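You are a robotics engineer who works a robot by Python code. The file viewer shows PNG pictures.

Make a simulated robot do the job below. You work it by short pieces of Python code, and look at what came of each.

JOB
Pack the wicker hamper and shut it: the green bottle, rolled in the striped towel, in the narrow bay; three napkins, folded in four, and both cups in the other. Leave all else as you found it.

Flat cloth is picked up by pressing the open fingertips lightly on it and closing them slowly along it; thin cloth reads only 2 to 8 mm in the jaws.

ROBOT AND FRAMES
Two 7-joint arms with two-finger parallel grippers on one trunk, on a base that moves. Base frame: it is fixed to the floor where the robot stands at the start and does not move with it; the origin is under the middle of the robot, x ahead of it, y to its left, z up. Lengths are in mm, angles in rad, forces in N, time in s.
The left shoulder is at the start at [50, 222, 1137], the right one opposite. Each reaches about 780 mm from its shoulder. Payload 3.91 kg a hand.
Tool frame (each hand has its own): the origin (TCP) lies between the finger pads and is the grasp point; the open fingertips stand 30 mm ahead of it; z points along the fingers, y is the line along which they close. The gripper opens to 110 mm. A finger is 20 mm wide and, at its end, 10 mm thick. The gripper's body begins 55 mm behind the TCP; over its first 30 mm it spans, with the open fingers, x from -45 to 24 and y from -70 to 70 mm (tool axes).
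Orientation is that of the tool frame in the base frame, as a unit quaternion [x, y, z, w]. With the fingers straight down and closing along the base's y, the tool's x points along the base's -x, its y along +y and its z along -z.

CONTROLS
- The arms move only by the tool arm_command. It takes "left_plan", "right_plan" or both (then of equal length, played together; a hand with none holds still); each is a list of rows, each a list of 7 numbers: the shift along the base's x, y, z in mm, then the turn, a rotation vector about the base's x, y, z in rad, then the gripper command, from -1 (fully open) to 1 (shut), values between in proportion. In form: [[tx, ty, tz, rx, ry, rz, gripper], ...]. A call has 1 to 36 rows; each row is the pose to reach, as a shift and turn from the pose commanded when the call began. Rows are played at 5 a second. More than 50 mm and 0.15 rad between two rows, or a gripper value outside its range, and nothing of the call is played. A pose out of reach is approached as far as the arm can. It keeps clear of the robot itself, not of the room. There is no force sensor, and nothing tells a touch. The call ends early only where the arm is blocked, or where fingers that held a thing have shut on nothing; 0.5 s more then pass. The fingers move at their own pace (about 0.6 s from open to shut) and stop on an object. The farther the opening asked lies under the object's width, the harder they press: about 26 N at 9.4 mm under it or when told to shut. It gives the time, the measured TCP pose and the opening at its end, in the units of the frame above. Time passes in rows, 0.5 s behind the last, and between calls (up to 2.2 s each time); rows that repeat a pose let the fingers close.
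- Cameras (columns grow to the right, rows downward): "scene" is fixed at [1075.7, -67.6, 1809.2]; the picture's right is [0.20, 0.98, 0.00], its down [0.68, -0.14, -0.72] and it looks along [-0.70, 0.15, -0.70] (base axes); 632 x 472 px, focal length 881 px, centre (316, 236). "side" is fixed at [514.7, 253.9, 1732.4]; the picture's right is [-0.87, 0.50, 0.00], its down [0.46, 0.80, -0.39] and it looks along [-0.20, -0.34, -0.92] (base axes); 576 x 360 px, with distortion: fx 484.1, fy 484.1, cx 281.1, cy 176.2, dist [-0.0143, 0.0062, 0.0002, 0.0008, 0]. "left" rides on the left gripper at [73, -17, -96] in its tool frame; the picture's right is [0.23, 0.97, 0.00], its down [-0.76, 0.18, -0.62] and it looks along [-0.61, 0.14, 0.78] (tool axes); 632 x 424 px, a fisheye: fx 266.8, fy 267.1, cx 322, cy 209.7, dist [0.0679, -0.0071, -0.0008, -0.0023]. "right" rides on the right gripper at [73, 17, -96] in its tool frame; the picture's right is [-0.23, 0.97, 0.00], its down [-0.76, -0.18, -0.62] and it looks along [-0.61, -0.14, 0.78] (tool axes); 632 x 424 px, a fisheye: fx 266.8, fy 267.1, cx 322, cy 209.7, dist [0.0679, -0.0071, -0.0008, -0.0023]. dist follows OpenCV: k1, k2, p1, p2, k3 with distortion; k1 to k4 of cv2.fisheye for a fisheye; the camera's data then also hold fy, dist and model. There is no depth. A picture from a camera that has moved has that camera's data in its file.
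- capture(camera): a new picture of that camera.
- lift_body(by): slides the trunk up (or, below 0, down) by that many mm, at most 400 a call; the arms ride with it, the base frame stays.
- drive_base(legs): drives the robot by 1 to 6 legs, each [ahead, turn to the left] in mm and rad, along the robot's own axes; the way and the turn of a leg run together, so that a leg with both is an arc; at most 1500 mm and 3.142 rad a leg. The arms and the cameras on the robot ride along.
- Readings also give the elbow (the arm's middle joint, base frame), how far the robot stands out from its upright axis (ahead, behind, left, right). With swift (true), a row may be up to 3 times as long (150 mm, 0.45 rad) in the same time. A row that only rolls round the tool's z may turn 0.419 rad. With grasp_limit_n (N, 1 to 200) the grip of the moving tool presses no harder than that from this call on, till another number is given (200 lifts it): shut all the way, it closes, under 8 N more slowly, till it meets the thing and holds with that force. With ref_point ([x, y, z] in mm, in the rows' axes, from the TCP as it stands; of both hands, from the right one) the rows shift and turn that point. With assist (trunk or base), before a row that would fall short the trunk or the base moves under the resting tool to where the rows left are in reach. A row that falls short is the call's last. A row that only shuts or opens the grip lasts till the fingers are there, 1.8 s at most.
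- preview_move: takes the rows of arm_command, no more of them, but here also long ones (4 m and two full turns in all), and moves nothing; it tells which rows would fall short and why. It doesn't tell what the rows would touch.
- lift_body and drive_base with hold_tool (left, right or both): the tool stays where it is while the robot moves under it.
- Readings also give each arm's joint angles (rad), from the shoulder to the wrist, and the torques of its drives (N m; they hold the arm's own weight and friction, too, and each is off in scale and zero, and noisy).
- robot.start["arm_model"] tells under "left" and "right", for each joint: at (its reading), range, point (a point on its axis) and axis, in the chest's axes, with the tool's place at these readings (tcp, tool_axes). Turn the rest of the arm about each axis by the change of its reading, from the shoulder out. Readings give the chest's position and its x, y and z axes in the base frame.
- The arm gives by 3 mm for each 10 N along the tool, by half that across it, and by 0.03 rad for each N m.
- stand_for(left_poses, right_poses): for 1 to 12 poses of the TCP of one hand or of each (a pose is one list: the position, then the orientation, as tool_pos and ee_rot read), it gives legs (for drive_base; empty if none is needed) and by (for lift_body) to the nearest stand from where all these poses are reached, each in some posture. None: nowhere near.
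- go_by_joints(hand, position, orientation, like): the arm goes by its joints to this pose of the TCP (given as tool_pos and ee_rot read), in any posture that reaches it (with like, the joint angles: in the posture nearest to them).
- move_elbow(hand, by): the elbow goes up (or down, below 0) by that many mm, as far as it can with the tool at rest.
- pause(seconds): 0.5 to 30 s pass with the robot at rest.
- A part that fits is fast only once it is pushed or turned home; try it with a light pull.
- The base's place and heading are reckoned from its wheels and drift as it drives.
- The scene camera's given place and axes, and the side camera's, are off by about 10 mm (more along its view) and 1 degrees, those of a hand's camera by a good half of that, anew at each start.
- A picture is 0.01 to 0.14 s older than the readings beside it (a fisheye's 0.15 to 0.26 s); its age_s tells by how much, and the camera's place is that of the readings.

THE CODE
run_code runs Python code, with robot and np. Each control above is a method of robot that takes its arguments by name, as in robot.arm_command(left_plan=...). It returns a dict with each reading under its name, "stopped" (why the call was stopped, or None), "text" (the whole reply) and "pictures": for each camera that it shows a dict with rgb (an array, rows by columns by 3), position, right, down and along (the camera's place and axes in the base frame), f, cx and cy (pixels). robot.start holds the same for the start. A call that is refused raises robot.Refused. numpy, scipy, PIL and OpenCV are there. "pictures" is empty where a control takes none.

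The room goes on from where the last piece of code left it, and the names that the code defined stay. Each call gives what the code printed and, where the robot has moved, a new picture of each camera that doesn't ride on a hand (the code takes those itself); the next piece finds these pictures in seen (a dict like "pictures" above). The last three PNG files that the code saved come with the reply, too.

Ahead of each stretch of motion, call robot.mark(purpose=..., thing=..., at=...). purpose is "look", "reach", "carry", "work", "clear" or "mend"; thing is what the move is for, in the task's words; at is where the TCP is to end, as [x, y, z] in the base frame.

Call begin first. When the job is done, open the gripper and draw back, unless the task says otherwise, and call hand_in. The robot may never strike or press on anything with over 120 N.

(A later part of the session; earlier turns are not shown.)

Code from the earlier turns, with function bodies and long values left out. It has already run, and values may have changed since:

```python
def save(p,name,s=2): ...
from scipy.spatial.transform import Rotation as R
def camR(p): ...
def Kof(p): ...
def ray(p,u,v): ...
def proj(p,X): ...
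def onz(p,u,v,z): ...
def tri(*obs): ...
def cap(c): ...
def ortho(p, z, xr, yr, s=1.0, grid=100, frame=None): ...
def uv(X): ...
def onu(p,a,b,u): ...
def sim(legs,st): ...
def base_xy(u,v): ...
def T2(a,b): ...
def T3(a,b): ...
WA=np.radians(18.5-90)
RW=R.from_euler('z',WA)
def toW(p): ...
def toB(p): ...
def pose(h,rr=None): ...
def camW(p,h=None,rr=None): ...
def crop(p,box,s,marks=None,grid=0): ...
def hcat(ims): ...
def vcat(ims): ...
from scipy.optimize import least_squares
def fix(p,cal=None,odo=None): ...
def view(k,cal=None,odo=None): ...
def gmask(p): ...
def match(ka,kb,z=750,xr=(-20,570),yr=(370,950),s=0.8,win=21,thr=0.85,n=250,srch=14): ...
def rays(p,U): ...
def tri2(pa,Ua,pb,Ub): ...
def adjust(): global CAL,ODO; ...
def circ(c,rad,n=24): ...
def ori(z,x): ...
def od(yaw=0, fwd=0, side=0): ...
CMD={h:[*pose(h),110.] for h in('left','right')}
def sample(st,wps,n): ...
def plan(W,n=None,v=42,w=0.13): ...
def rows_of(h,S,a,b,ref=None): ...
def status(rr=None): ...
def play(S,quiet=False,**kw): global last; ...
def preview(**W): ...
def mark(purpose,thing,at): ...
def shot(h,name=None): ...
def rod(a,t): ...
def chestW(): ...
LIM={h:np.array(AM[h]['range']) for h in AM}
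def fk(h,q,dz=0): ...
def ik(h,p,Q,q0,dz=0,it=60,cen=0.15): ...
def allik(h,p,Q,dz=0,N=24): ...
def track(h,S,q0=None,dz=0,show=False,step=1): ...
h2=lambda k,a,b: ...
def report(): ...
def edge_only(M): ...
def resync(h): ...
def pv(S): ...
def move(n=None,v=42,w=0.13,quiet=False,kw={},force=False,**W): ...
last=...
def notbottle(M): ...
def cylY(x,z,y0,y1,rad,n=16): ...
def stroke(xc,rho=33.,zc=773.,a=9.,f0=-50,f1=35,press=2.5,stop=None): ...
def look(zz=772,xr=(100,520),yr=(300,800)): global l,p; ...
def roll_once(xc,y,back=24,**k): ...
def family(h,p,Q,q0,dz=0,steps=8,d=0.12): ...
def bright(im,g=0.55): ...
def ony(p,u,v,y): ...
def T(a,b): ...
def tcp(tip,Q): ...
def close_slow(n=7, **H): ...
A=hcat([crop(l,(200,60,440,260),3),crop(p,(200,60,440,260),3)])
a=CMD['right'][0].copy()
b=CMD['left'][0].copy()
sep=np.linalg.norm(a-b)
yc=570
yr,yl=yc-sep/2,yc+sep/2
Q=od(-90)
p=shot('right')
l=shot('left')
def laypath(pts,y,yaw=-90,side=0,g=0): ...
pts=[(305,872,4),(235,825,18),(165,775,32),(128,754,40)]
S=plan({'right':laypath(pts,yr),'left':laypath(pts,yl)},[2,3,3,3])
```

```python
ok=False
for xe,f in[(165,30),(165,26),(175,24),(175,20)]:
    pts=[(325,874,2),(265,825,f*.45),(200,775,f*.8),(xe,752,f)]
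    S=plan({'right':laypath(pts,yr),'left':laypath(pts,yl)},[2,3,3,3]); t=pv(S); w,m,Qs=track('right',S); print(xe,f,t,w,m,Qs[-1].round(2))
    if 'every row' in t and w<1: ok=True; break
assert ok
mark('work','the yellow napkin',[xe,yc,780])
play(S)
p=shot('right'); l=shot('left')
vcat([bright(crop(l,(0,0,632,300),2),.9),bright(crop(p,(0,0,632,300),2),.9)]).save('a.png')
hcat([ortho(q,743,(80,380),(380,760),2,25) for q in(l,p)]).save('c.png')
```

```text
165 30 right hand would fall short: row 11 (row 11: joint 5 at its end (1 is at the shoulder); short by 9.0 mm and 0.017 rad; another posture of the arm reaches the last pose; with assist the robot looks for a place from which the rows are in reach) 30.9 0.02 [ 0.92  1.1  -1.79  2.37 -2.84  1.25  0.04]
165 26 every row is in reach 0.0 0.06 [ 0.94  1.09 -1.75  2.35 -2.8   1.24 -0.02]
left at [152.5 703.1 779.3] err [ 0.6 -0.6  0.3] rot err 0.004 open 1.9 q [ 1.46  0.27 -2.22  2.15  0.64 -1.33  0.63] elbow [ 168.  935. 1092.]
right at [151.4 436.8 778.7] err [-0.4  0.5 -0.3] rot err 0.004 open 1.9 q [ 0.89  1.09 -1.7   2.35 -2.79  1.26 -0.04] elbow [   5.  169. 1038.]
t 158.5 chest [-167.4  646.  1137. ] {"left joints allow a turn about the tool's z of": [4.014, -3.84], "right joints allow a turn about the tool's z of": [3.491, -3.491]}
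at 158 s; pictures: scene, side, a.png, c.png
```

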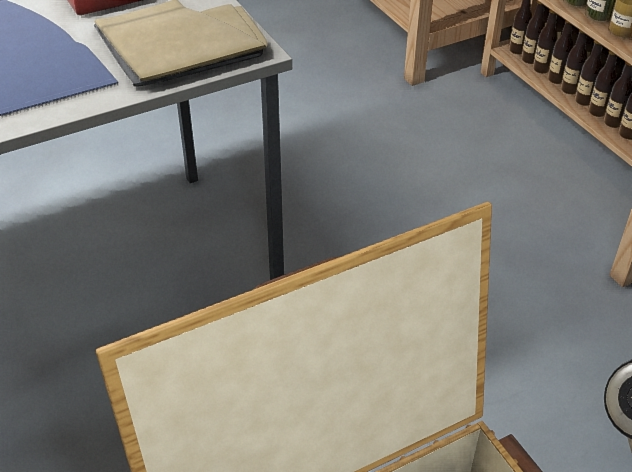

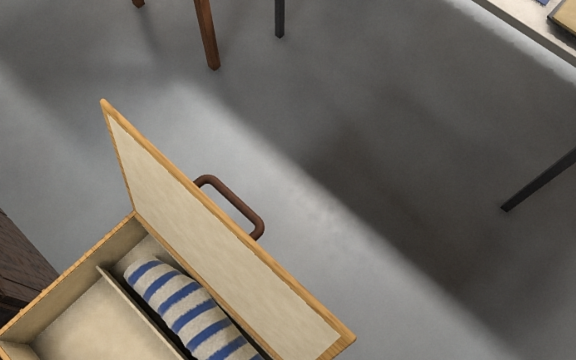

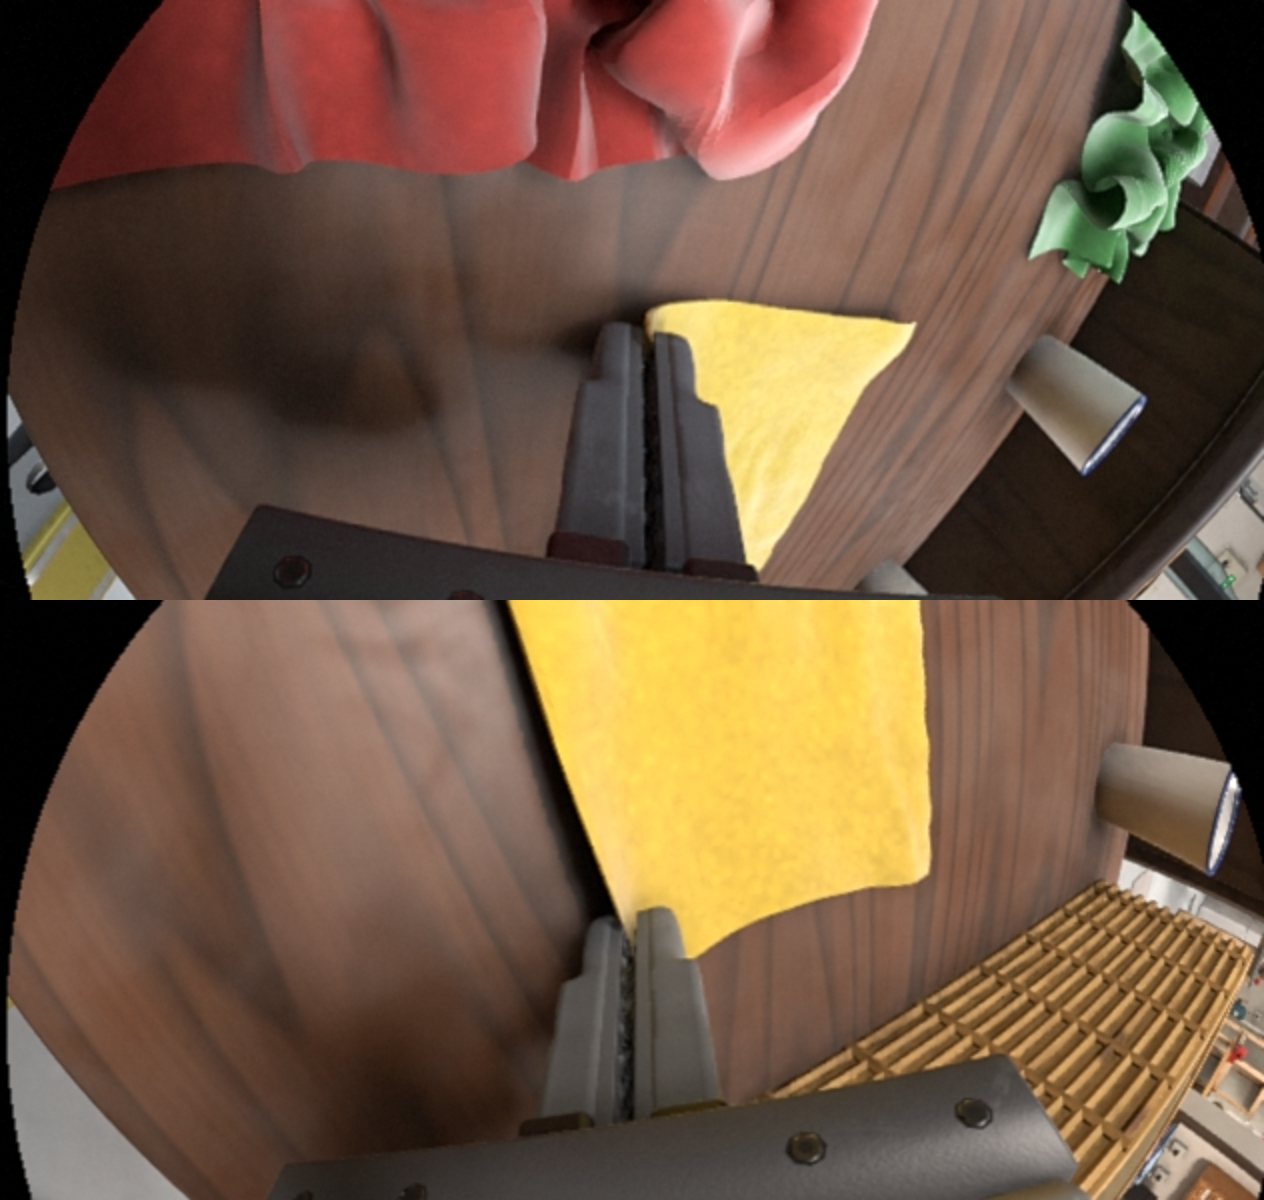

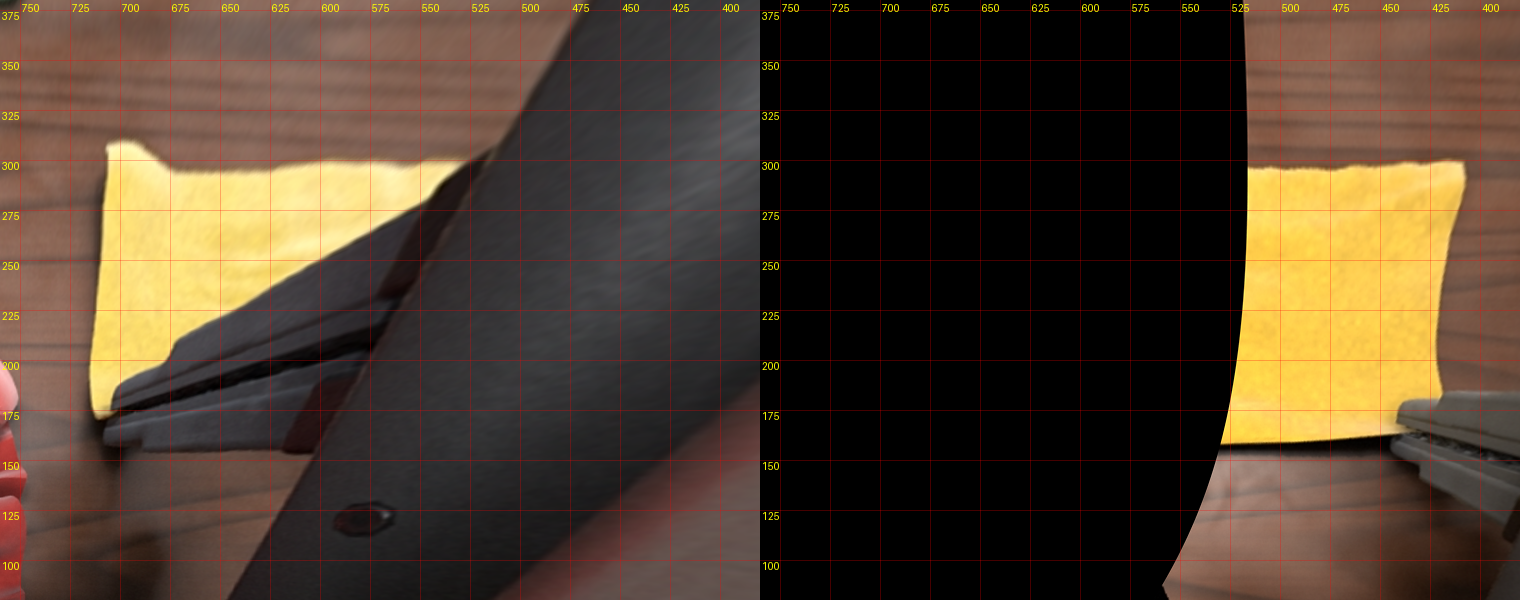

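```python
_chestW=chestW; STAND=None
def chestW():
    if STAND is None: return _chestW()
    return np.array([STAND[0],STAND[1],1137.]),R.from_euler('z',STAND[2],degrees=True).as_matrix()
# lid as points (open): hinge at Y=5,z=866, top edge at Y=-85,z=1175
print('lid top',tri((view('R2'),76,357),(view('R1'),107.5,357)) if False else '')
LIDP=np.array([[x,5-90*t,866+310*t] for x in np.linspace(87,522,30) for t in np.linspace(0,1,22)])
def segd(P,a,b):
    d=b-a; t=np.clip((P-a)@d/(d@d),0,1); return np.linalg.norm(P-a-t[:,None]*d,axis=1).min()
def lidgap(h,q,dz=0):
    x,M,pts,axs=fk(h,q,dz); return min(segd(LIDP,pts[1],pts[3])-60,segd(LIDP,pts[3],pts[5])-55,segd(LIDP,pts[5],x-M[:,2]*60)-60)
SEED={'left':[1.4,.4,-1.8,1.7,1.3,-1.3,0],'right':[1.3,.8,-1.7,1.9,1.3,-1.3,0]}
def chk(h,tip,Q,dz=0):
    best=None
    for q7 in(0,1.8,-1.8):
        q,e=ik(h,tcp(tip,Q),Q,SEED[h][:6]+[q7],dz,50,.05)
        m=np.minimum(q-LIM[h][:,0],LIM[h][:,1]-q).min()
        if best is None or e<best[1]-.5: best=(q,e,m)
        if e<.5: break
    return best
POS=[('bay hi L','left',[345,280,905],od(-90,15,-6)),('bay mid L','left',[320,280,860],od(-90,18,-6)),('bay lo L','left',[200,280,772],od(-90,22,-6)),
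     ('bay hi R','right',[345,165,905],od(90,15,6)),('bay lo R','right',[200,165,772],od(90,22,6)),
     ('strip far R','right',[283,565,741],od(180,-5)),('strip near L','left',[170,565,741],od(0,5)),
     ('green L','left',[400,775,741],od(0)),('red L','left',[35,785,741],od(0)),('flat L','left',[60,700,750],od(-90,0)),('flat R','right',[60,445,750],od(90,0)),('far R','right',[330,445,741],od(90,0)),
     ('cupA R','right',[530,420,770],od(10,45)),('cupB L','left',[525,669,770],od(0,40)),('cupB R','right',[525,675,775],od(30,55)),('cup in R','right',[470,231,780],od(0,45))]
for st in[(-160,500,0),(-160,470,0),(-160,440,0),(-150,500,-10)]:
    STAND=st; print(st)
    for n,h,tip,Q in POS:
        q,e,m=chk(h,tip,Q); print('  %-13s e=%5.1f margin %.2f lid %4.0f'%(n,e,m,lidgap(h,q)),q.round(2))
STAND=None
```

```text
lid top 
(-160, 500, 0)
  bay hi L      e= 99.7 margin 0.02 lid  315 [ 1.52 -0.38 -1.58  0.58  1.34 -1.34 -0.44]
  bay mid L     e= 58.3 margin 0.02 lid  271 [ 1.4  -0.38 -1.61  0.79  1.16 -1.3  -0.26]
  bay lo L      e=  7.3 margin 0.02 lid  229 [ 1.04 -0.38 -1.65  1.21  0.67 -1.45  0.1 ]
  bay hi R      e=  0.0 margin 0.75 lid   40 [ 1.5   1.15 -1.55  1.68  1.5  -1.25 -1.03]
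  bay lo R      e=  0.0 margin 0.35 lid   69 [ 1.15  1.5  -1.77  2.16  0.89 -0.75 -0.63]
  strip far R   e=  0.0 margin 0.32 lid  288 [ 1.26 -0.08 -1.73  1.    1.45 -1.33 -2.02]
  strip near L  e=  0.0 margin 0.52 lid  500 [ 1.13  0.5  -1.74  1.99  0.97 -1.4   1.59]
  green L       e=  0.0 margin 0.77 lid  710 [ 1.26  0.55 -1.63  0.92  1.49 -1.24  0.39]
  red L         e=  0.0 margin 0.06 lid  722 [ 0.98  1.45 -1.88  2.45  0.78 -1.11  1.21]
  flat L        e=  0.0 margin 0.08 lid  636 [ 1.16  1.05 -1.97  2.44  0.84 -1.28 -0.03]
  flat R        e=  0.0 margin 0.27 lid  141 [ 1.13  0.43 -1.88  2.24  0.95 -1.46  0.34]
  far R         e=  0.0 margin 0.66 lid  198 [ 1.26  0.26 -1.68  1.22  1.34 -1.29 -0.56]
  cupA R        e=  0.0 margin 0.57 lid  214 [ 1.13  0.17 -1.5   0.88  0.5  -0.8   0.95]
  cupB L        e=  0.0 margin 0.79 lid  604 [ 1.18  0.39 -1.54  0.99  0.74 -0.76  0.96]
  cupB R        e=185.7 margin 0.02 lid  325 [ 1.08 -0.38 -1.23  0.05 -0.14 -0.71  0.87]
  cup in R      e=  0.0 margin 1.10 lid   58 [ 1.03  0.79 -1.43  1.41  0.54 -0.73  1.04]
(-160, 470, 0)
  bay hi L      e=  8.1 margin 0.02 lid  253 [ 1.53 -0.38 -1.6   0.77  1.35 -1.34 -0.38]
  bay mid L     e=  0.0 margin 0.06 lid  235 [ 1.44 -0.34 -1.65  0.97  1.2  -1.29 -0.2 ]
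  bay lo L      e=  0.0 margin 0.09 lid  224 [ 1.2  -0.31 -1.8   1.36  0.84 -1.37  0.25]
  bay hi R      e=  0.0 margin 0.75 lid   15 [ 1.51  1.1  -1.56  1.72  1.47 -1.26 -0.94]
  bay lo R      e=  0.0 margin 0.30 lid   52 [ 1.14  1.43 -1.77  2.21  0.8  -0.82 -0.5 ]
  strip far R   e=  0.0 margin 0.20 lid  279 [ 1.24 -0.2  -1.72  0.86  1.45 -1.34 -2.05]
  strip near L  e=  0.0 margin 0.47 lid  500 [ 1.13  0.6  -1.75  2.04  0.96 -1.37  1.54]
  green L       e=  0.0 margin 0.77 lid  701 [ 1.26  0.59 -1.63  0.89  1.51 -1.23  0.32]
  red L         e=  0.0 margin 0.10 lid  701 [ 1.    1.56 -1.88  2.41  0.83 -1.04  1.07]
  flat L        e=  0.0 margin 0.07 lid  636 [ 1.16  1.19 -1.96  2.44  0.84 -1.23 -0.16]
  flat R        e=  0.0 margin 0.35 lid  143 [ 1.14  0.31 -1.88  2.17  0.98 -1.47  0.38]
  far R         e=  0.0 margin 0.57 lid  194 [ 1.25  0.17 -1.68  1.15  1.34 -1.3  -0.54]
  cupA R        e=  0.0 margin 0.47 lid  212 [ 1.13  0.07 -1.51  0.79  0.5  -0.81  0.97]
  cupB L        e=  0.0 margin 0.85 lid  604 [ 1.17  0.45 -1.54  1.    0.78 -0.73  0.91]
  cupB R        e=228.9 margin 0.02 lid  298 [ 1.08 -0.38 -1.29  0.05 -0.1  -0.75  0.89]
  cup in R      e=  0.0 margin 1.09 lid   41 [ 1.04  0.73 -1.43  1.42  0.5  -0.79  1.1 ]
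(-160, 440, 0)
  bay hi L      e=  0.0 margin 0.14 lid  248 [ 1.54 -0.26 -1.61  0.97  1.35 -1.34 -0.31]
  bay mid L     e=  0.0 margin 0.18 lid  235 [ 1.46 -0.22 -1.67  1.14  1.2  -1.3  -0.15]
  bay lo L      e=  0.0 margin 0.19 lid  224 [ 1.24 -0.21 -1.83  1.5   0.84 -1.37  0.3 ]
  bay hi R      e=  0.0 margin 0.74 lid  -10 [ 1.51  1.04 -1.56  1.75  1.44 -1.27 -0.85]
  bay lo R      e=  0.0 margin 0.27 lid   32 [ 1.14  1.35 -1.77  2.25  0.73 -0.89 -0.38]
  strip far R   e=  0.0 margin 0.06 lid  268 [ 1.22 -0.34 -1.7   0.66  1.44 -1.35 -2.12]
  strip near L  e=  0.0 margin 0.43 lid  500 [ 1.13  0.71 -1.75  2.08  0.95 -1.34  1.49]
  green L       e=  0.0 margin 0.78 lid  674 [ 1.26  0.62 -1.63  0.84  1.54 -1.23  0.23]
  red L         e=  0.0 margin 0.15 lid  674 [ 1.02  1.65 -1.89  2.36  0.9  -0.97  0.93]
  flat L        e=  0.0 margin 0.08 lid  636 [ 1.16  1.32 -1.96  2.43  0.86 -1.17 -0.29]
  flat R        e=  0.0 margin 0.43 lid  144 [ 1.15  0.21 -1.87  2.09  1.02 -1.47  0.4 ]
  far R         e=  0.0 margin 0.47 lid  192 [ 1.25  0.07 -1.68  1.06  1.35 -1.31 -0.53]
  cupA R        e=  0.0 margin 0.37 lid  215 [ 1.14 -0.03 -1.52  0.67  0.5  -0.8   0.97]
  cupB L        e=  0.0 margin 0.91 lid  604 [ 1.17  0.51 -1.54  1.01  0.83 -0.7   0.84]
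  cupB R        e=270.5 margin 0.02 lid  271 [ 1.08 -0.38 -1.34  0.05 -0.06 -0.79  0.91]
  cup in R      e=  0.0 margin 1.07 lid   25 [ 1.04  0.66 -1.44  1.42  0.46 -0.84  1.14]
(-150, 500, -10)
  bay hi L      e=  0.0 margin 0.19 lid  248 [ 1.55 -0.21 -1.62  0.96  1.34 -1.36 -0.19]
  bay mid L     e=  0.0 margin 0.21 lid  235 [ 1.46 -0.19 -1.68  1.11  1.2  -1.32 -0.03]
  bay lo L      e=  0.0 margin 0.16 lid  224 [ 1.24 -0.24 -1.81  1.4   0.87 -1.4   0.39]
  bay hi R      e=  0.0 margin 0.74 lid   49 [ 1.51  0.88 -1.54  1.54  1.5  -1.27 -1.07]
  bay lo R      e=  0.0 margin 0.43 lid   70 [ 1.19  1.27 -1.74  2.08  0.95 -0.83 -0.71]
  strip far R   e=  0.0 margin 0.06 lid  303 [ 1.21 -0.34 -1.72  0.76  1.42 -1.36 -2.17]
  strip near L  e=  0.0 margin 0.36 lid  500 [ 1.09  0.69 -1.75  2.15  0.9  -1.41  1.74]
  green L       e=  0.0 margin 0.82 lid  707 [ 1.24  0.9  -1.66  1.25  1.48 -1.18  0.54]
  red L         e= 19.4 margin 0.02 lid  707 [ 0.84  1.67 -1.95  2.49  0.56 -0.97  1.36]
  flat L        e= 31.9 margin 0.02 lid  645 [ 1.04  1.27 -2.    2.49  0.66 -1.25  0.09]
  flat R        e=  0.0 margin 0.36 lid  133 [ 1.15  0.28 -1.89  2.16  0.99 -1.46  0.23]
  far R         e=  0.0 margin 0.41 lid  216 [ 1.25  0.01 -1.69  1.02  1.35 -1.31 -0.68]
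  cupA R        e=  0.0 margin 0.25 lid  256 [ 1.14 -0.15 -1.52  0.54  0.59 -0.68  0.77]
  cupB L        e=  0.0 margin 1.01 lid  604 [ 1.14  0.72 -1.55  1.3   0.64 -0.83  1.17]
  cupB R        e=245.3 margin 0.02 lid  308 [ 1.04 -0.38 -1.37  0.05 -0.06 -0.73  0.85]
  cup in R      e=  0.0 margin 0.93 lid   73 [ 1.08  0.53 -1.44  1.25  0.59 -0.72  0.9 ]
at 158 s; pictures: none, as the robot has not moved
```

```python
POS[0]=('bay hi L','left',[330,280,900],od(-90,18,-6))
for st in[(-168,480,-5),(-168,485,-7),(-170,470,-4)]:
    STAND=st; print(st)
    for n,h,tip,Q in POS[:13]:
        q,e,m=chk(h,tip,Q); print('  %-13s e=%5.1f margin %.2f lid %4.0f'%(n,e,m,lidgap(h,q)),q.round(2),fk(h,q)[2][3].round())
STAND=None
st=(*toW([*last['robot x, y, heading'][:2],0])[:2],last['robot x, y, heading'][2]-WA); print(st)
def endof(legs,st):
    x,y,h=st
    for a,t in legs:
        c=a*np.sinc(t/2/np.pi); x+=c*np.cos(h+t/2); y+=c*np.sin(h+t/2); h+=t
    return np.array([x,y,h])
goal=np.array([-168,480,np.radians(-5)])
for T1 in(0.7,0.9):
    f=lambda z:[[-z[0],T1],[z[1],-T1+goal[2]-st[2]-0]]
    g=lambda z:[[-z[0]*.5,T1],[-z[0],-T1+goal[2]-st[2]],[z[1],0]]
    s=least_squares(lambda z:(endof(g(z),st)-goal)[:2],[200,200]); print(T1,g(s.x)); sim(g(s.x),st)
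```

```text
(-168, 480, -5)
  bay hi L      e=  0.0 margin 0.14 lid  246 [ 1.53 -0.26 -1.63  0.98  1.28 -1.34 -0.2 ] [ 174.  577. 1126.]
  bay mid L     e=  0.0 margin 0.14 lid  235 [ 1.45 -0.26 -1.66  1.    1.21 -1.3  -0.16] [ 172.  578. 1102.]
  bay lo L      e=  0.0 margin 0.15 lid  224 [ 1.23 -0.25 -1.81  1.37  0.87 -1.36  0.29] [ 158.  581. 1038.]
  bay hi R      e=  0.0 margin 0.74 lid   34 [ 1.51  0.94 -1.55  1.58  1.48 -1.26 -1.01] [  32.    9. 1125.]
  bay lo R      e=  0.0 margin 0.40 lid   60 [ 1.18  1.31 -1.75  2.12  0.89 -0.84 -0.6 ] [ -75.  -35. 1097.]
  strip far R   e=  0.0 margin 0.06 lid  299 [ 1.22 -0.34 -1.7   0.66  1.44 -1.36 -2.2 ] [ 128.  349. 1040.]
  strip near L  e=  0.0 margin 0.44 lid  500 [ 1.12  0.67 -1.74  2.07  0.95 -1.37  1.6 ] [ 136.  845. 1028.]
  green L       e=  0.0 margin 0.79 lid  703 [ 1.26  0.71 -1.63  0.99  1.52 -1.22  0.38] [ 142.  856. 1062.]
  red L         e=  0.0 margin 0.07 lid  703 [ 0.96  1.62 -1.9   2.44  0.77 -1.    1.16] [ -72.  994. 1129.]
  flat L        e=  0.0 margin 0.04 lid  636 [ 1.13  1.25 -1.97  2.47  0.8  -1.22 -0.08] [  23.  964. 1082.]
  flat R        e=  0.0 margin 0.39 lid  136 [ 1.16  0.28 -1.87  2.12  1.01 -1.45  0.27] [ 120.  166. 1015.]
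  far R         e=  0.0 margin 0.44 lid  213 [ 1.25  0.04 -1.67  0.99  1.36 -1.3  -0.66] [ 145.  239. 1041.]
  cupA R        e=  0.0 margin 0.27 lid  256 [ 1.15 -0.13 -1.51  0.48  0.61 -0.67  0.79] [ 134.  290. 1019.]
(-168, 485, -7)
  bay hi L      e=  0.0 margin 0.18 lid  246 [ 1.54 -0.23 -1.63  1.01  1.28 -1.34 -0.17] [ 181.  579. 1127.]
  bay mid L     e=  0.0 margin 0.18 lid  235 [ 1.46 -0.22 -1.67  1.03  1.21 -1.3  -0.13] [ 180.  580. 1103.]
  bay lo L      e=  0.0 margin 0.17 lid  224 [ 1.24 -0.23 -1.81  1.38  0.87 -1.37  0.32] [ 164.  580. 1040.]
  bay hi R      e=  0.0 margin 0.74 lid   42 [ 1.51  0.89 -1.54  1.53  1.49 -1.27 -1.04] [  29.   16. 1125.]
  bay lo R      e=  0.0 margin 0.43 lid   63 [ 1.19  1.27 -1.74  2.08  0.92 -0.84 -0.64] [ -81.  -30. 1094.]
  strip far R   e=  0.2 margin 0.02 lid  306 [ 1.19 -0.38 -1.65  0.61  1.38 -1.38 -2.24] [ 117.  356. 1036.]
  strip near L  e=  0.0 margin 0.42 lid  500 [ 1.12  0.69 -1.74  2.09  0.94 -1.37  1.63] [ 145.  846. 1028.]
  green L       e=  0.0 margin 0.80 lid  704 [ 1.25  0.77 -1.64  1.05  1.51 -1.21  0.41] [ 146.  865. 1065.]
  red L         e=  0.0 margin 0.05 lid  704 [ 0.93  1.64 -1.92  2.46  0.73 -0.98  1.2 ] [ -61.  996. 1133.]
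  flat L        e=  0.0 margin 0.02 lid  636 [ 1.11  1.27 -1.98  2.49  0.77 -1.22 -0.05] [  34.  965. 1083.]
  flat R        e=  0.0 margin 0.40 lid  135 [ 1.16  0.27 -1.87  2.11  1.02 -1.45  0.24] [ 110.  164. 1016.]
  far R         e=  0.0 margin 0.39 lid  220 [ 1.25 -0.01 -1.67  0.94  1.36 -1.31 -0.7 ] [ 137.  246. 1041.]
  cupA R        e=  0.0 margin 0.17 lid  275 [ 1.16 -0.23 -1.5   0.34  0.67 -0.61  0.69] [ 125.  312. 1023.]
(-170, 470, -4)
  bay hi L      e=  0.0 margin 0.15 lid  246 [ 1.54 -0.25 -1.63  1.    1.28 -1.33 -0.21] [ 172.  576. 1126.]
  bay mid L     e=  0.0 margin 0.16 lid  235 [ 1.45 -0.25 -1.66  1.03  1.21 -1.29 -0.16] [ 170.  577. 1102.]
  bay lo L      e=  0.0 margin 0.17 lid  224 [ 1.24 -0.24 -1.81  1.4   0.86 -1.36  0.29] [ 156.  581. 1039.]
  bay hi R      e=  0.0 margin 0.74 lid   26 [ 1.51  0.95 -1.55  1.6   1.48 -1.27 -0.98] [  36.    1. 1126.]
  bay lo R      e=  0.0 margin 0.38 lid   54 [ 1.17  1.31 -1.75  2.13  0.87 -0.85 -0.56] [ -67.  -43. 1096.]
  strip far R   e=  0.0 margin 0.04 lid  295 [ 1.21 -0.36 -1.7   0.61  1.44 -1.35 -2.21] [ 126.  351. 1040.]
  strip near L  e=  0.0 margin 0.45 lid  500 [ 1.13  0.68 -1.74  2.07  0.96 -1.36  1.56] [ 126.  844. 1030.]
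  green L       e=  0.0 margin 0.79 lid  696 [ 1.26  0.68 -1.63  0.93  1.53 -1.22  0.33] [ 138.  844. 1061.]
  red L         e=  0.0 margin 0.09 lid  696 [ 0.98  1.63 -1.9   2.42  0.81 -0.99  1.09] [ -85.  986. 1130.]
  flat L        e=  0.0 margin 0.06 lid  636 [ 1.14  1.27 -1.97  2.46  0.83 -1.2  -0.14] [   8.  959. 1086.]
  flat R        e=  0.0 margin 0.41 lid  138 [ 1.16  0.26 -1.86  2.1   1.02 -1.45  0.29] [ 125.  167. 1015.]
  far R         e=  0.0 margin 0.43 lid  211 [ 1.25  0.03 -1.67  0.97  1.36 -1.3  -0.65] [ 147.  237. 1041.]
  cupA R        e=  0.0 margin 0.26 lid  254 [ 1.15 -0.15 -1.51  0.46  0.6  -0.67  0.8 ] [ 135.  289. 1020.]
(np.float64(-167.27888480572594), np.float64(645.6428305945577), np.float64(0.007910415175945706))
0.7 [[np.float64(-140.36663166608793), 0.7], [np.float64(-280.73326333217585), np.float64(-0.7951768777756621)], [np.float64(389.90311869419804), 0]]
end -296 597 40.6
end -556 514 -5.0
end -168 480 -5.0
0.9 [[np.float64(-116.50035967185966), 0.9], [np.float64(-233.0007193437193), np.float64(-0.9951768777756622)], [np.float64(306.4034242584576), 0]]
end -268 596 52.0
end -473 507 -5.0
end -168 480 -5.0
at 158 s; pictures: none, as the robot has not moved
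```

```python
a=CMD['right'][0].copy(); b=CMD['left'][0].copy(); Qf=CMD['right'][1]; zt=Qf.apply([0,0,1])
mark('clear','the yellow napkin',[220,620,950])
move(right=[(a+[-1.5,0,2],Qf,18),(a-zt*45+[-4,0,0],od(-90,20),20),([150,470,950],od(-70,0),44)],
     left=[(b+[-1.5,0,2],Qf,18),(b-zt*45+[-4,0,0],od(-90,20),20),([300,800,950],od(-175,-5),44)],n=[2,3,None],w=.14)
p=shot('right'); l=shot('left','L8')
hcat([ortho(q,743,(80,380),(380,760),2,25) for q in(l,p)]).save('c.png')
tgt=np.array([140,690,950.]); Q=od(5,5)
q,e=ik('right',tgt,Q,[1.5,.3,-1.7,1.9,1.5,-1.4,1.8]); print(q,e)
mark('reach','the yellow napkin',tgt)
last=robot.go_by_joints(hand='right',position=list(toB(tgt)),orientation=list((RW*Q).as_quat()),like=list(q))
CMD['right']=[tgt,Q,44.]; status()
p=shot('right','R8')
vcat([crop(l,(0,0,632,300),2),crop(p,(0,0,632,300),2)]).save('a.png')
```

```text
left at [300.7 800.1 950.3] err [0.7 0.1 0.3] rot err 0.003 open 45.2 q [ 1.84  0.56 -1.94  1.57  1.88 -1.4  -2.14] elbow [ 133. 1014. 1197.]
right at [149.6 470.5 949.3] err [-0.4  0.5 -0.7] rot err 0.003 open 44.1 q [ 1.44  0.96 -1.41  2.33 -1.59  1.66 -0.55] elbow [  72.  194. 1113.]
t 163.6 chest [-167.4  646.  1134.1] {"left joints allow a turn about the tool's z of": [0.873, -5.411], "right joints allow a turn about the tool's z of": [3.491, -2.443]}
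[ 1.765  0.12  -1.713  1.969  1.62  -1.412  1.759] 2.394361626944661e-13
left at [300.7 799.9 950.2] err [ 0.7 -0.1  0.2] rot err 0.003 open 45.2 q [ 1.84  0.56 -1.95  1.57  1.87 -1.4  -2.14] elbow [ 133. 1015. 1199.]
right at [139.8 690.1 949.9] err [-0.2  0.1 -0.1] rot err 0.004 open 44.1 q [ 1.73  0.12 -1.7   1.97  1.6  -1.44  1.77] elbow [ 179.  410. 1183.]
t 168.3 chest [-167.4  645.9 1137.1] {}
at 168 s; pictures: scene, side, c.png, a.png
```

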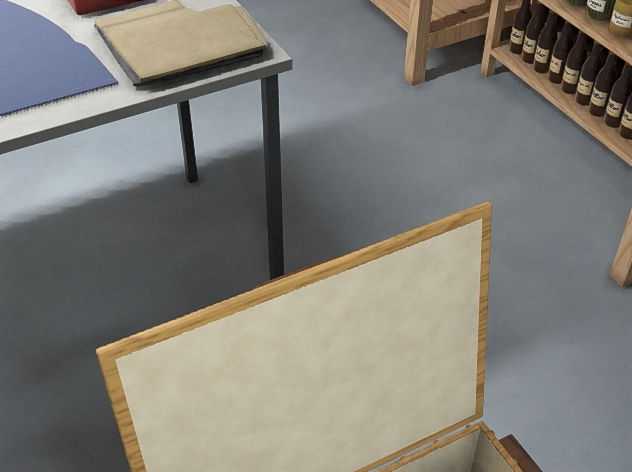

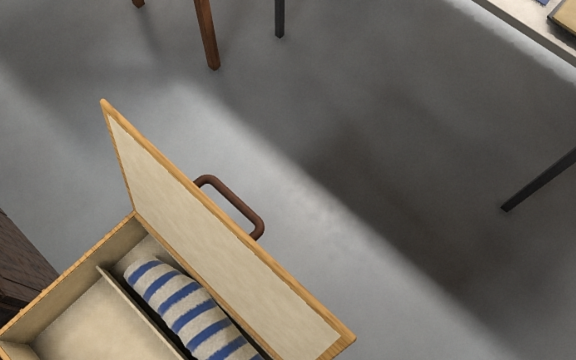

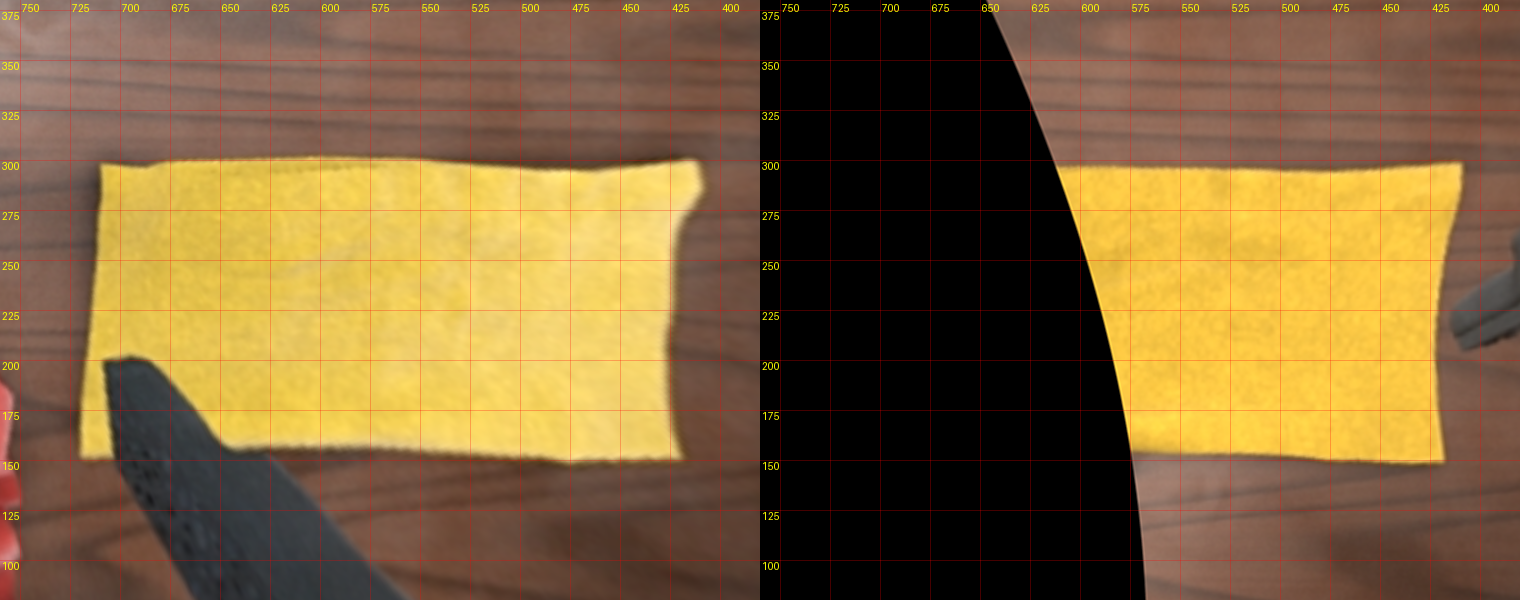

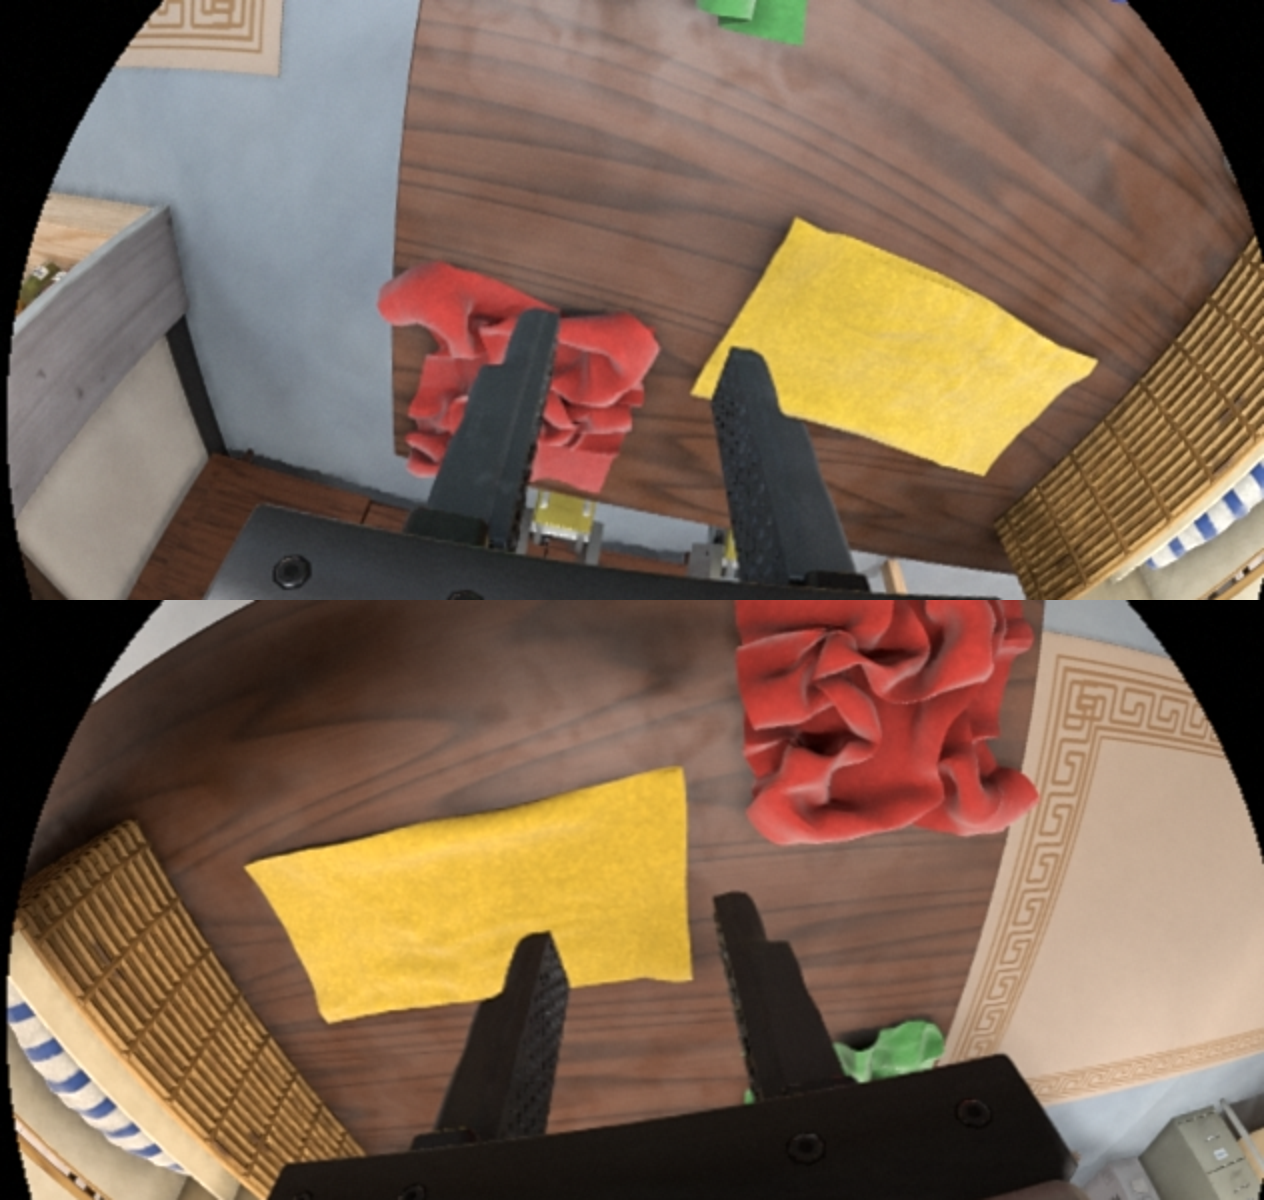

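```python
st=(*toW([*last['robot x, y, heading'][:2],0])[:2],last['robot x, y, heading'][2]-WA)
goal=np.array([-168,482,np.radians(-5)]); T1=0.9
g=lambda z:[[float(-z[0]*.5),T1],[float(-z[0]),float(-T1+goal[2]-st[2])],[float(z[1]),0.]]
s=least_squares(lambda z:(endof(g(z),st)-goal)[:2],[200,200]); legs=g(s.x); print(legs)
mark('reach','the yellow napkin',[145,500,950])
last=robot.drive_base(legs=legs); print(last['text'])
for h in CMD: resync(h)
print(toW([*last['robot x, y, heading'][:2],0]),np.degrees(last['robot x, y, heading'][2]-WA)); status()
p=shot('right','R9'); l=shot('left','L9')
vcat([crop(l,(0,0,632,300),2),crop(p,(0,0,632,300),2)]).save('a.png')
hcat([ortho(q,742,(-20,580),(300,960),1.3,25) for q in(l,p)]).save('c.png')
```

```text
[[-115.09424986392457, 0.9], [-230.18849972784915, -0.9951768777756622], [302.69652840347317, 0.0]]
time: 175.4
left_tool_pos: [1095.0, 240.3, 949.7]
left_ee_rot: [0.8, -0.599, -0.033, -0.028]
left_opening: 45.2
left_joint angles: [1.834, 0.567, -1.943, 1.576, 1.869, -1.4, -2.138]
left_joint torques: [13.37, -0.15, 5.73, -1.17, 0.03, -0.01, 0.04]
left_elbow: [1272.0, 447.0, 1198.0]
right_tool_pos: [955.2, 375.4, 949.5]
right_ee_rot: [0.599, 0.799, -0.028, 0.032]
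right_opening: 44.1
right_joint angles: [1.731, 0.122, -1.696, 1.969, 1.593, -1.436, 1.765]
right_joint torques: [14.93, 0.25, 4.13, -0.89, -0.29, -0.08, 0.08]
right_elbow: [689.0, 282.0, 1182.0]
trunk travel left (down, up): [-379.0, 103.0]
robot x, y, heading: [851.4, 669.9, -1.363]
stands out: [580.0, 290.0, 440.0, 300.0]
chest position: [850.9, 667.9, 1137.1]
chest axes: [[0.2074, -0.9782, -0.0002], [0.9782, 0.2074, 0.0], [0.0001, -0.0002, 1.0]]
[-177.582  483.746    0.   ] -6.5941474763312
left at [307.1 578.4 949.7] err [0. 0. 0.] rot err 0.0 open 45.2 q [ 1.83  0.57 -1.94  1.58  1.87 -1.4  -2.14] elbow [ 167.  812. 1198.]
right at [134.6 488.7 949.5] err [0. 0. 0.] rot err 0.0 open 44.1 q [ 1.73  0.12 -1.7   1.97  1.59 -1.44  1.76] elbow [ 139.  207. 1182.]
t 175.4 chest [-175.8  482.6 1137.1] {}
at 175 s; pictures: scene, side, a.png, c.png
```

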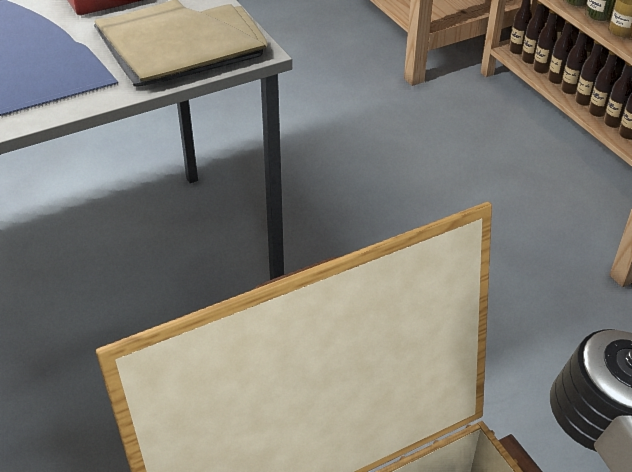

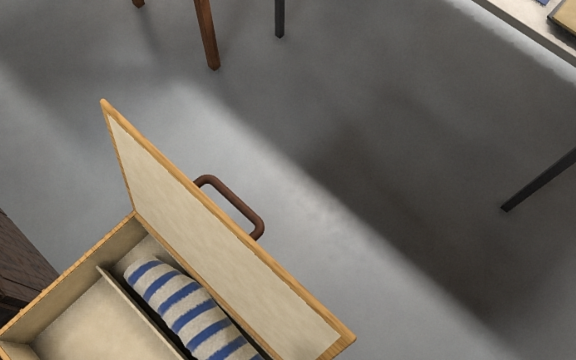

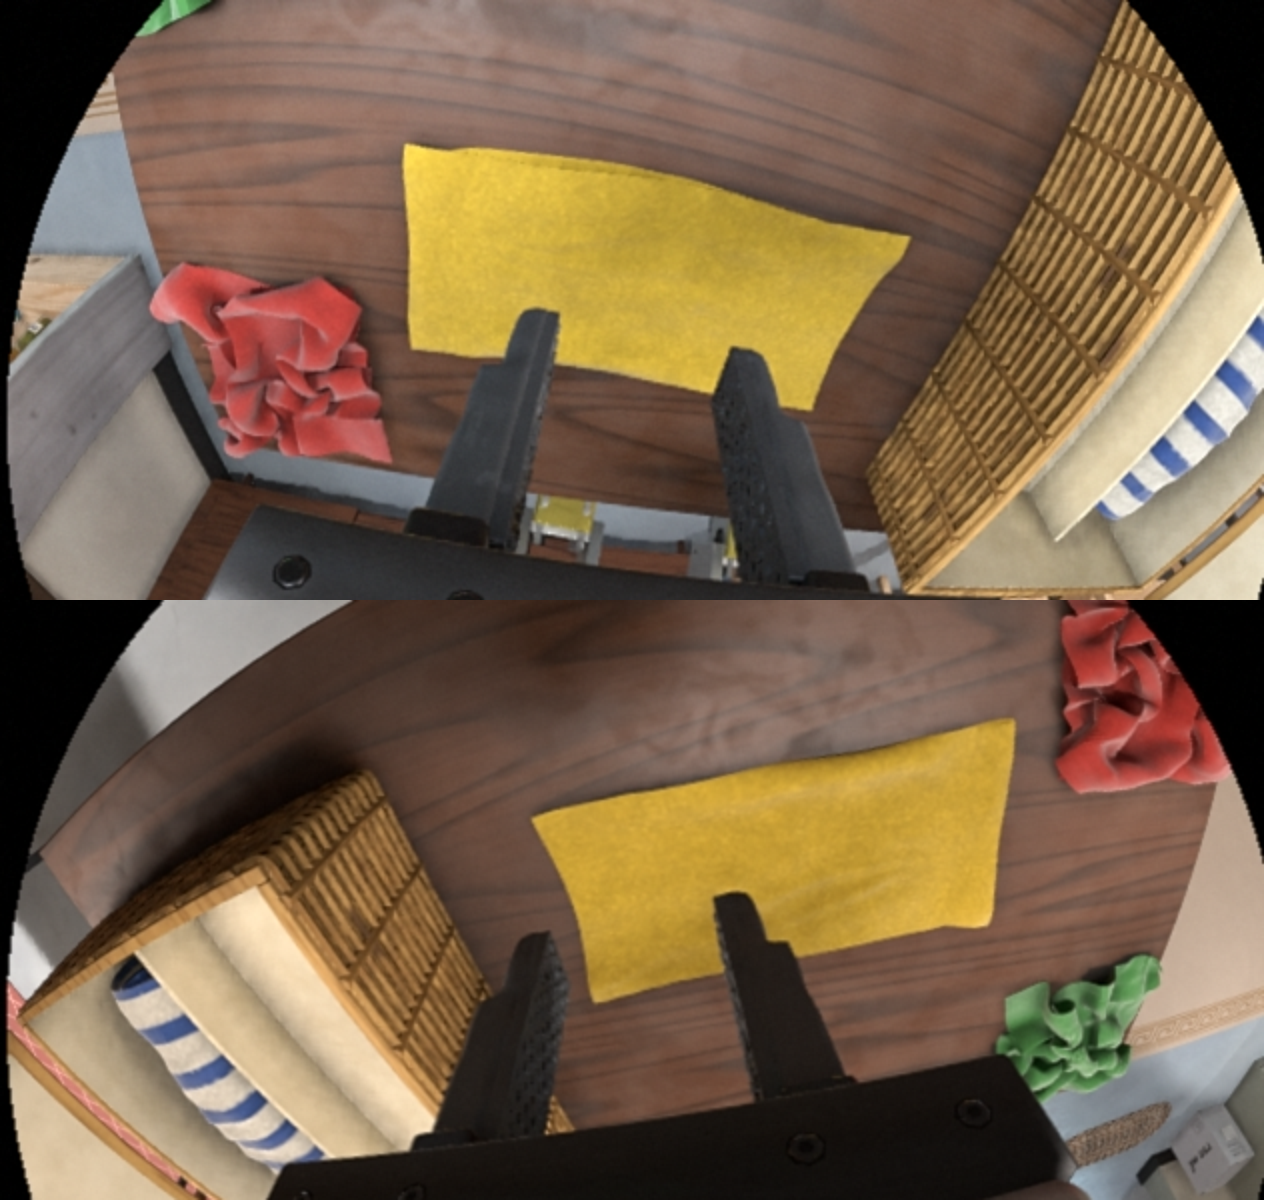

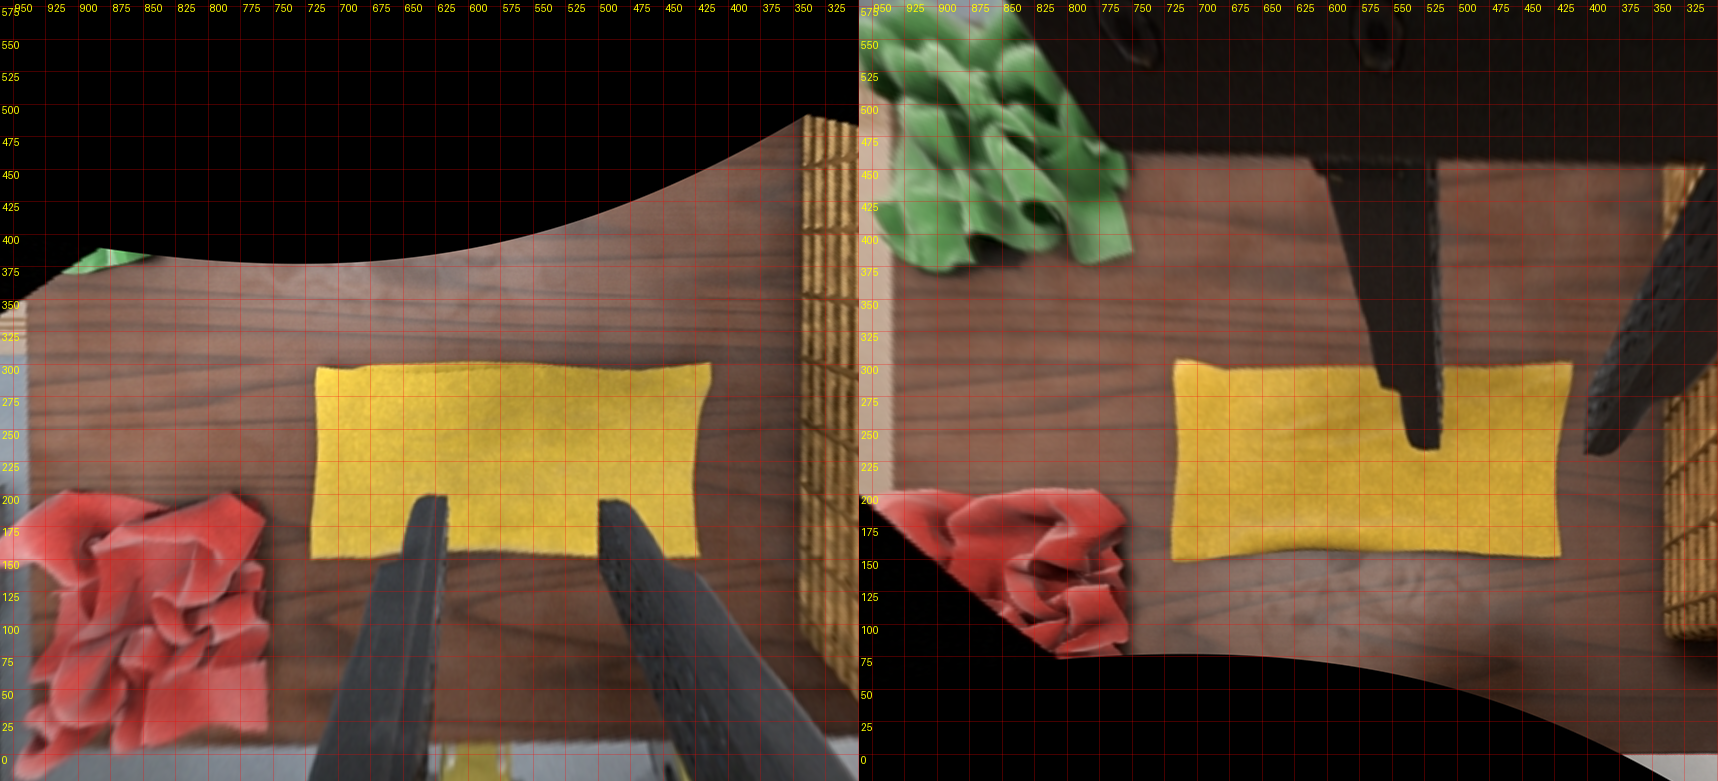

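```python
QR=od(0,3); QL=od(-180,-3)
a=tcp([174,571,740],QR); b=tcp([280,571,740],QL)
Rw=[(a+[-8,-8,45],QR,50),(a,QR,50)]; Lw=[(b+[8,0,45],QL,50),(b,QL,50)]
def pair(c,psi,sep,lean=0,v=3,g=0):
    # both hands hold a fold line: c = middle of the fingertips; psi = 0: left hand far, 90: left hand on the left; lean = tips forward along the closing line
    Z=R.from_euler('z',psi-90,degrees=True); c=np.array(c,float); d=Z.apply([0,sep/2,0]); Ln=R.from_euler('y',-lean,degrees=True)
    Ql=Z*Ln*od(-90,0,-v); Qr=Z*Ln*od(90,0,v)
    return (tcp(c+d,Ql),Ql,g),(tcp(c-d,Qr),Qr,g)
cw=[pair([227,571,870],0,108),pair([255,500,1015],25,108),pair([315,330,1020],75,108,5),pair([330,228,990],90,108,12),pair([328,228,880],90,108,15),pair([275,228,830],90,108,20),pair([200,228,780],90,108,22)]
print((cw[0][0][1]*QL.inv()).magnitude(),(cw[0][1][1]*QR.inv()).magnitude())
S=plan({'right':Rw+[c[1] for c in cw],'left':Lw+[c[0] for c in cw]}); print(pv(S),len(S['left'][0]))
for h in S:
    w,m,Qs=track(h,S); print(h,w,m,Qs[-1].round(2),'lid',min(lidgap(h,q) for q in Qs))
```

```text
9.967345649424035e-17 1.2509268882771001e-17
every row is in reach 33
right 0.0 0.2 [ 1.23  1.22 -1.76  2.11  0.88 -0.93 -0.57] lid 43.46741608480464
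left 0.0 0.05 [ 1.47 -0.33 -2.01  1.34  1.15 -1.22  0.37] lid 221.75756555268293
at 175 s; pictures: scene, side
```

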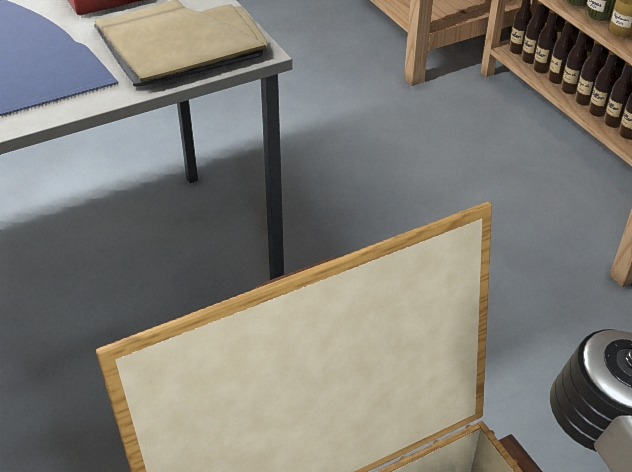

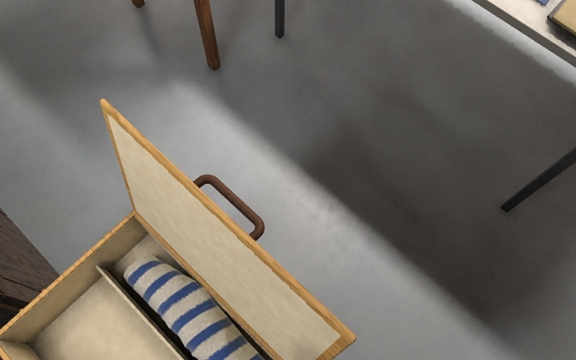

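```python
def close_slow(n=6,dz=-1.5,**H):
    S={}
    for h,d in H.items():
        p0,Q0,w0=CMD[h]; d=np.array(d,float)+[0,0,dz]
        P=[p0+d*(i+1)/n for i in range(n)]; G=list(np.linspace(w0,12,n+1)[1:])
        P+=[P[-1]+[0,0,.8],P[-1]+[0,0,1.6],P[-1]+[0,0,2.4]]; G+=[0,0,0]
        S[h]=(np.array(P),R.concatenate([Q0]*len(P)),np.array(G))
    play(S)
def both(box=(200,60,440,260),s=3,g=.9):
    global p,l
    p=shot('right'); l=shot('left'); return bright(hcat([crop(l,box,s),crop(p,box,s)]),g)
a=tcp([174,571,740.3],QR); b=tcp([280,571,740.3],QL)
mark('reach','the yellow napkin',(a+b)/2)
move(right=[(a+[-8,-8,45],QR,50),(a,QR,50)],left=[(b+[8,0,45],QL,50),(b,QL,50)],n=[4,4])
A=both()
mark('work','the yellow napkin',(a+b)/2)
close_slow(right=[-3,0,0],left=[3,0,0])
vcat([A,both()]).save('a.png')
```

```text
left at [282.  570.2 772. ] err [ 0.4 -0.8  1.7] rot err 0.004 open 48.3 q [ 1.51  0.49 -2.08  1.53  1.59 -1.05 -1.99] elbow [ 181.  791. 1110.]
right at [172.5 571.1 771.9] err [0.1 0.1 1.6] rot err 0.003 open 50.2 q [ 1.36 -0.22 -1.97  1.37  1.37 -1.19  1.56] elbow [ 135.  306. 1070.]
t 177.6 chest [-176.2  482.4 1137.1] {"left joints allow a turn about the tool's z of": [0.873, -5.061], "right joints allow a turn about the tool's z of": [1.92, -4.538]}
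left at [284.3 569.7 772.1] err [-0.3 -1.3  0.9] rot err 0.002 open 3.8 q [ 1.51  0.49 -2.08  1.53  1.59 -1.05 -1.99] elbow [ 181.  790. 1110.]
right at [170.8 570.9 772. ] err [ 1.3 -0.1  0.8] rot err 0.003 open 4.6 q [ 1.36 -0.21 -1.96  1.38  1.37 -1.2   1.57] elbow [ 136.  305. 1070.]
t 190.5 chest [-175.9  482.4 1136.9] {"left joints allow a turn about the tool's z of": [0.873, -5.061], "right joints allow a turn about the tool's z of": [1.92, -4.538]}
at 191 s; pictures: scene, side, a.png
```

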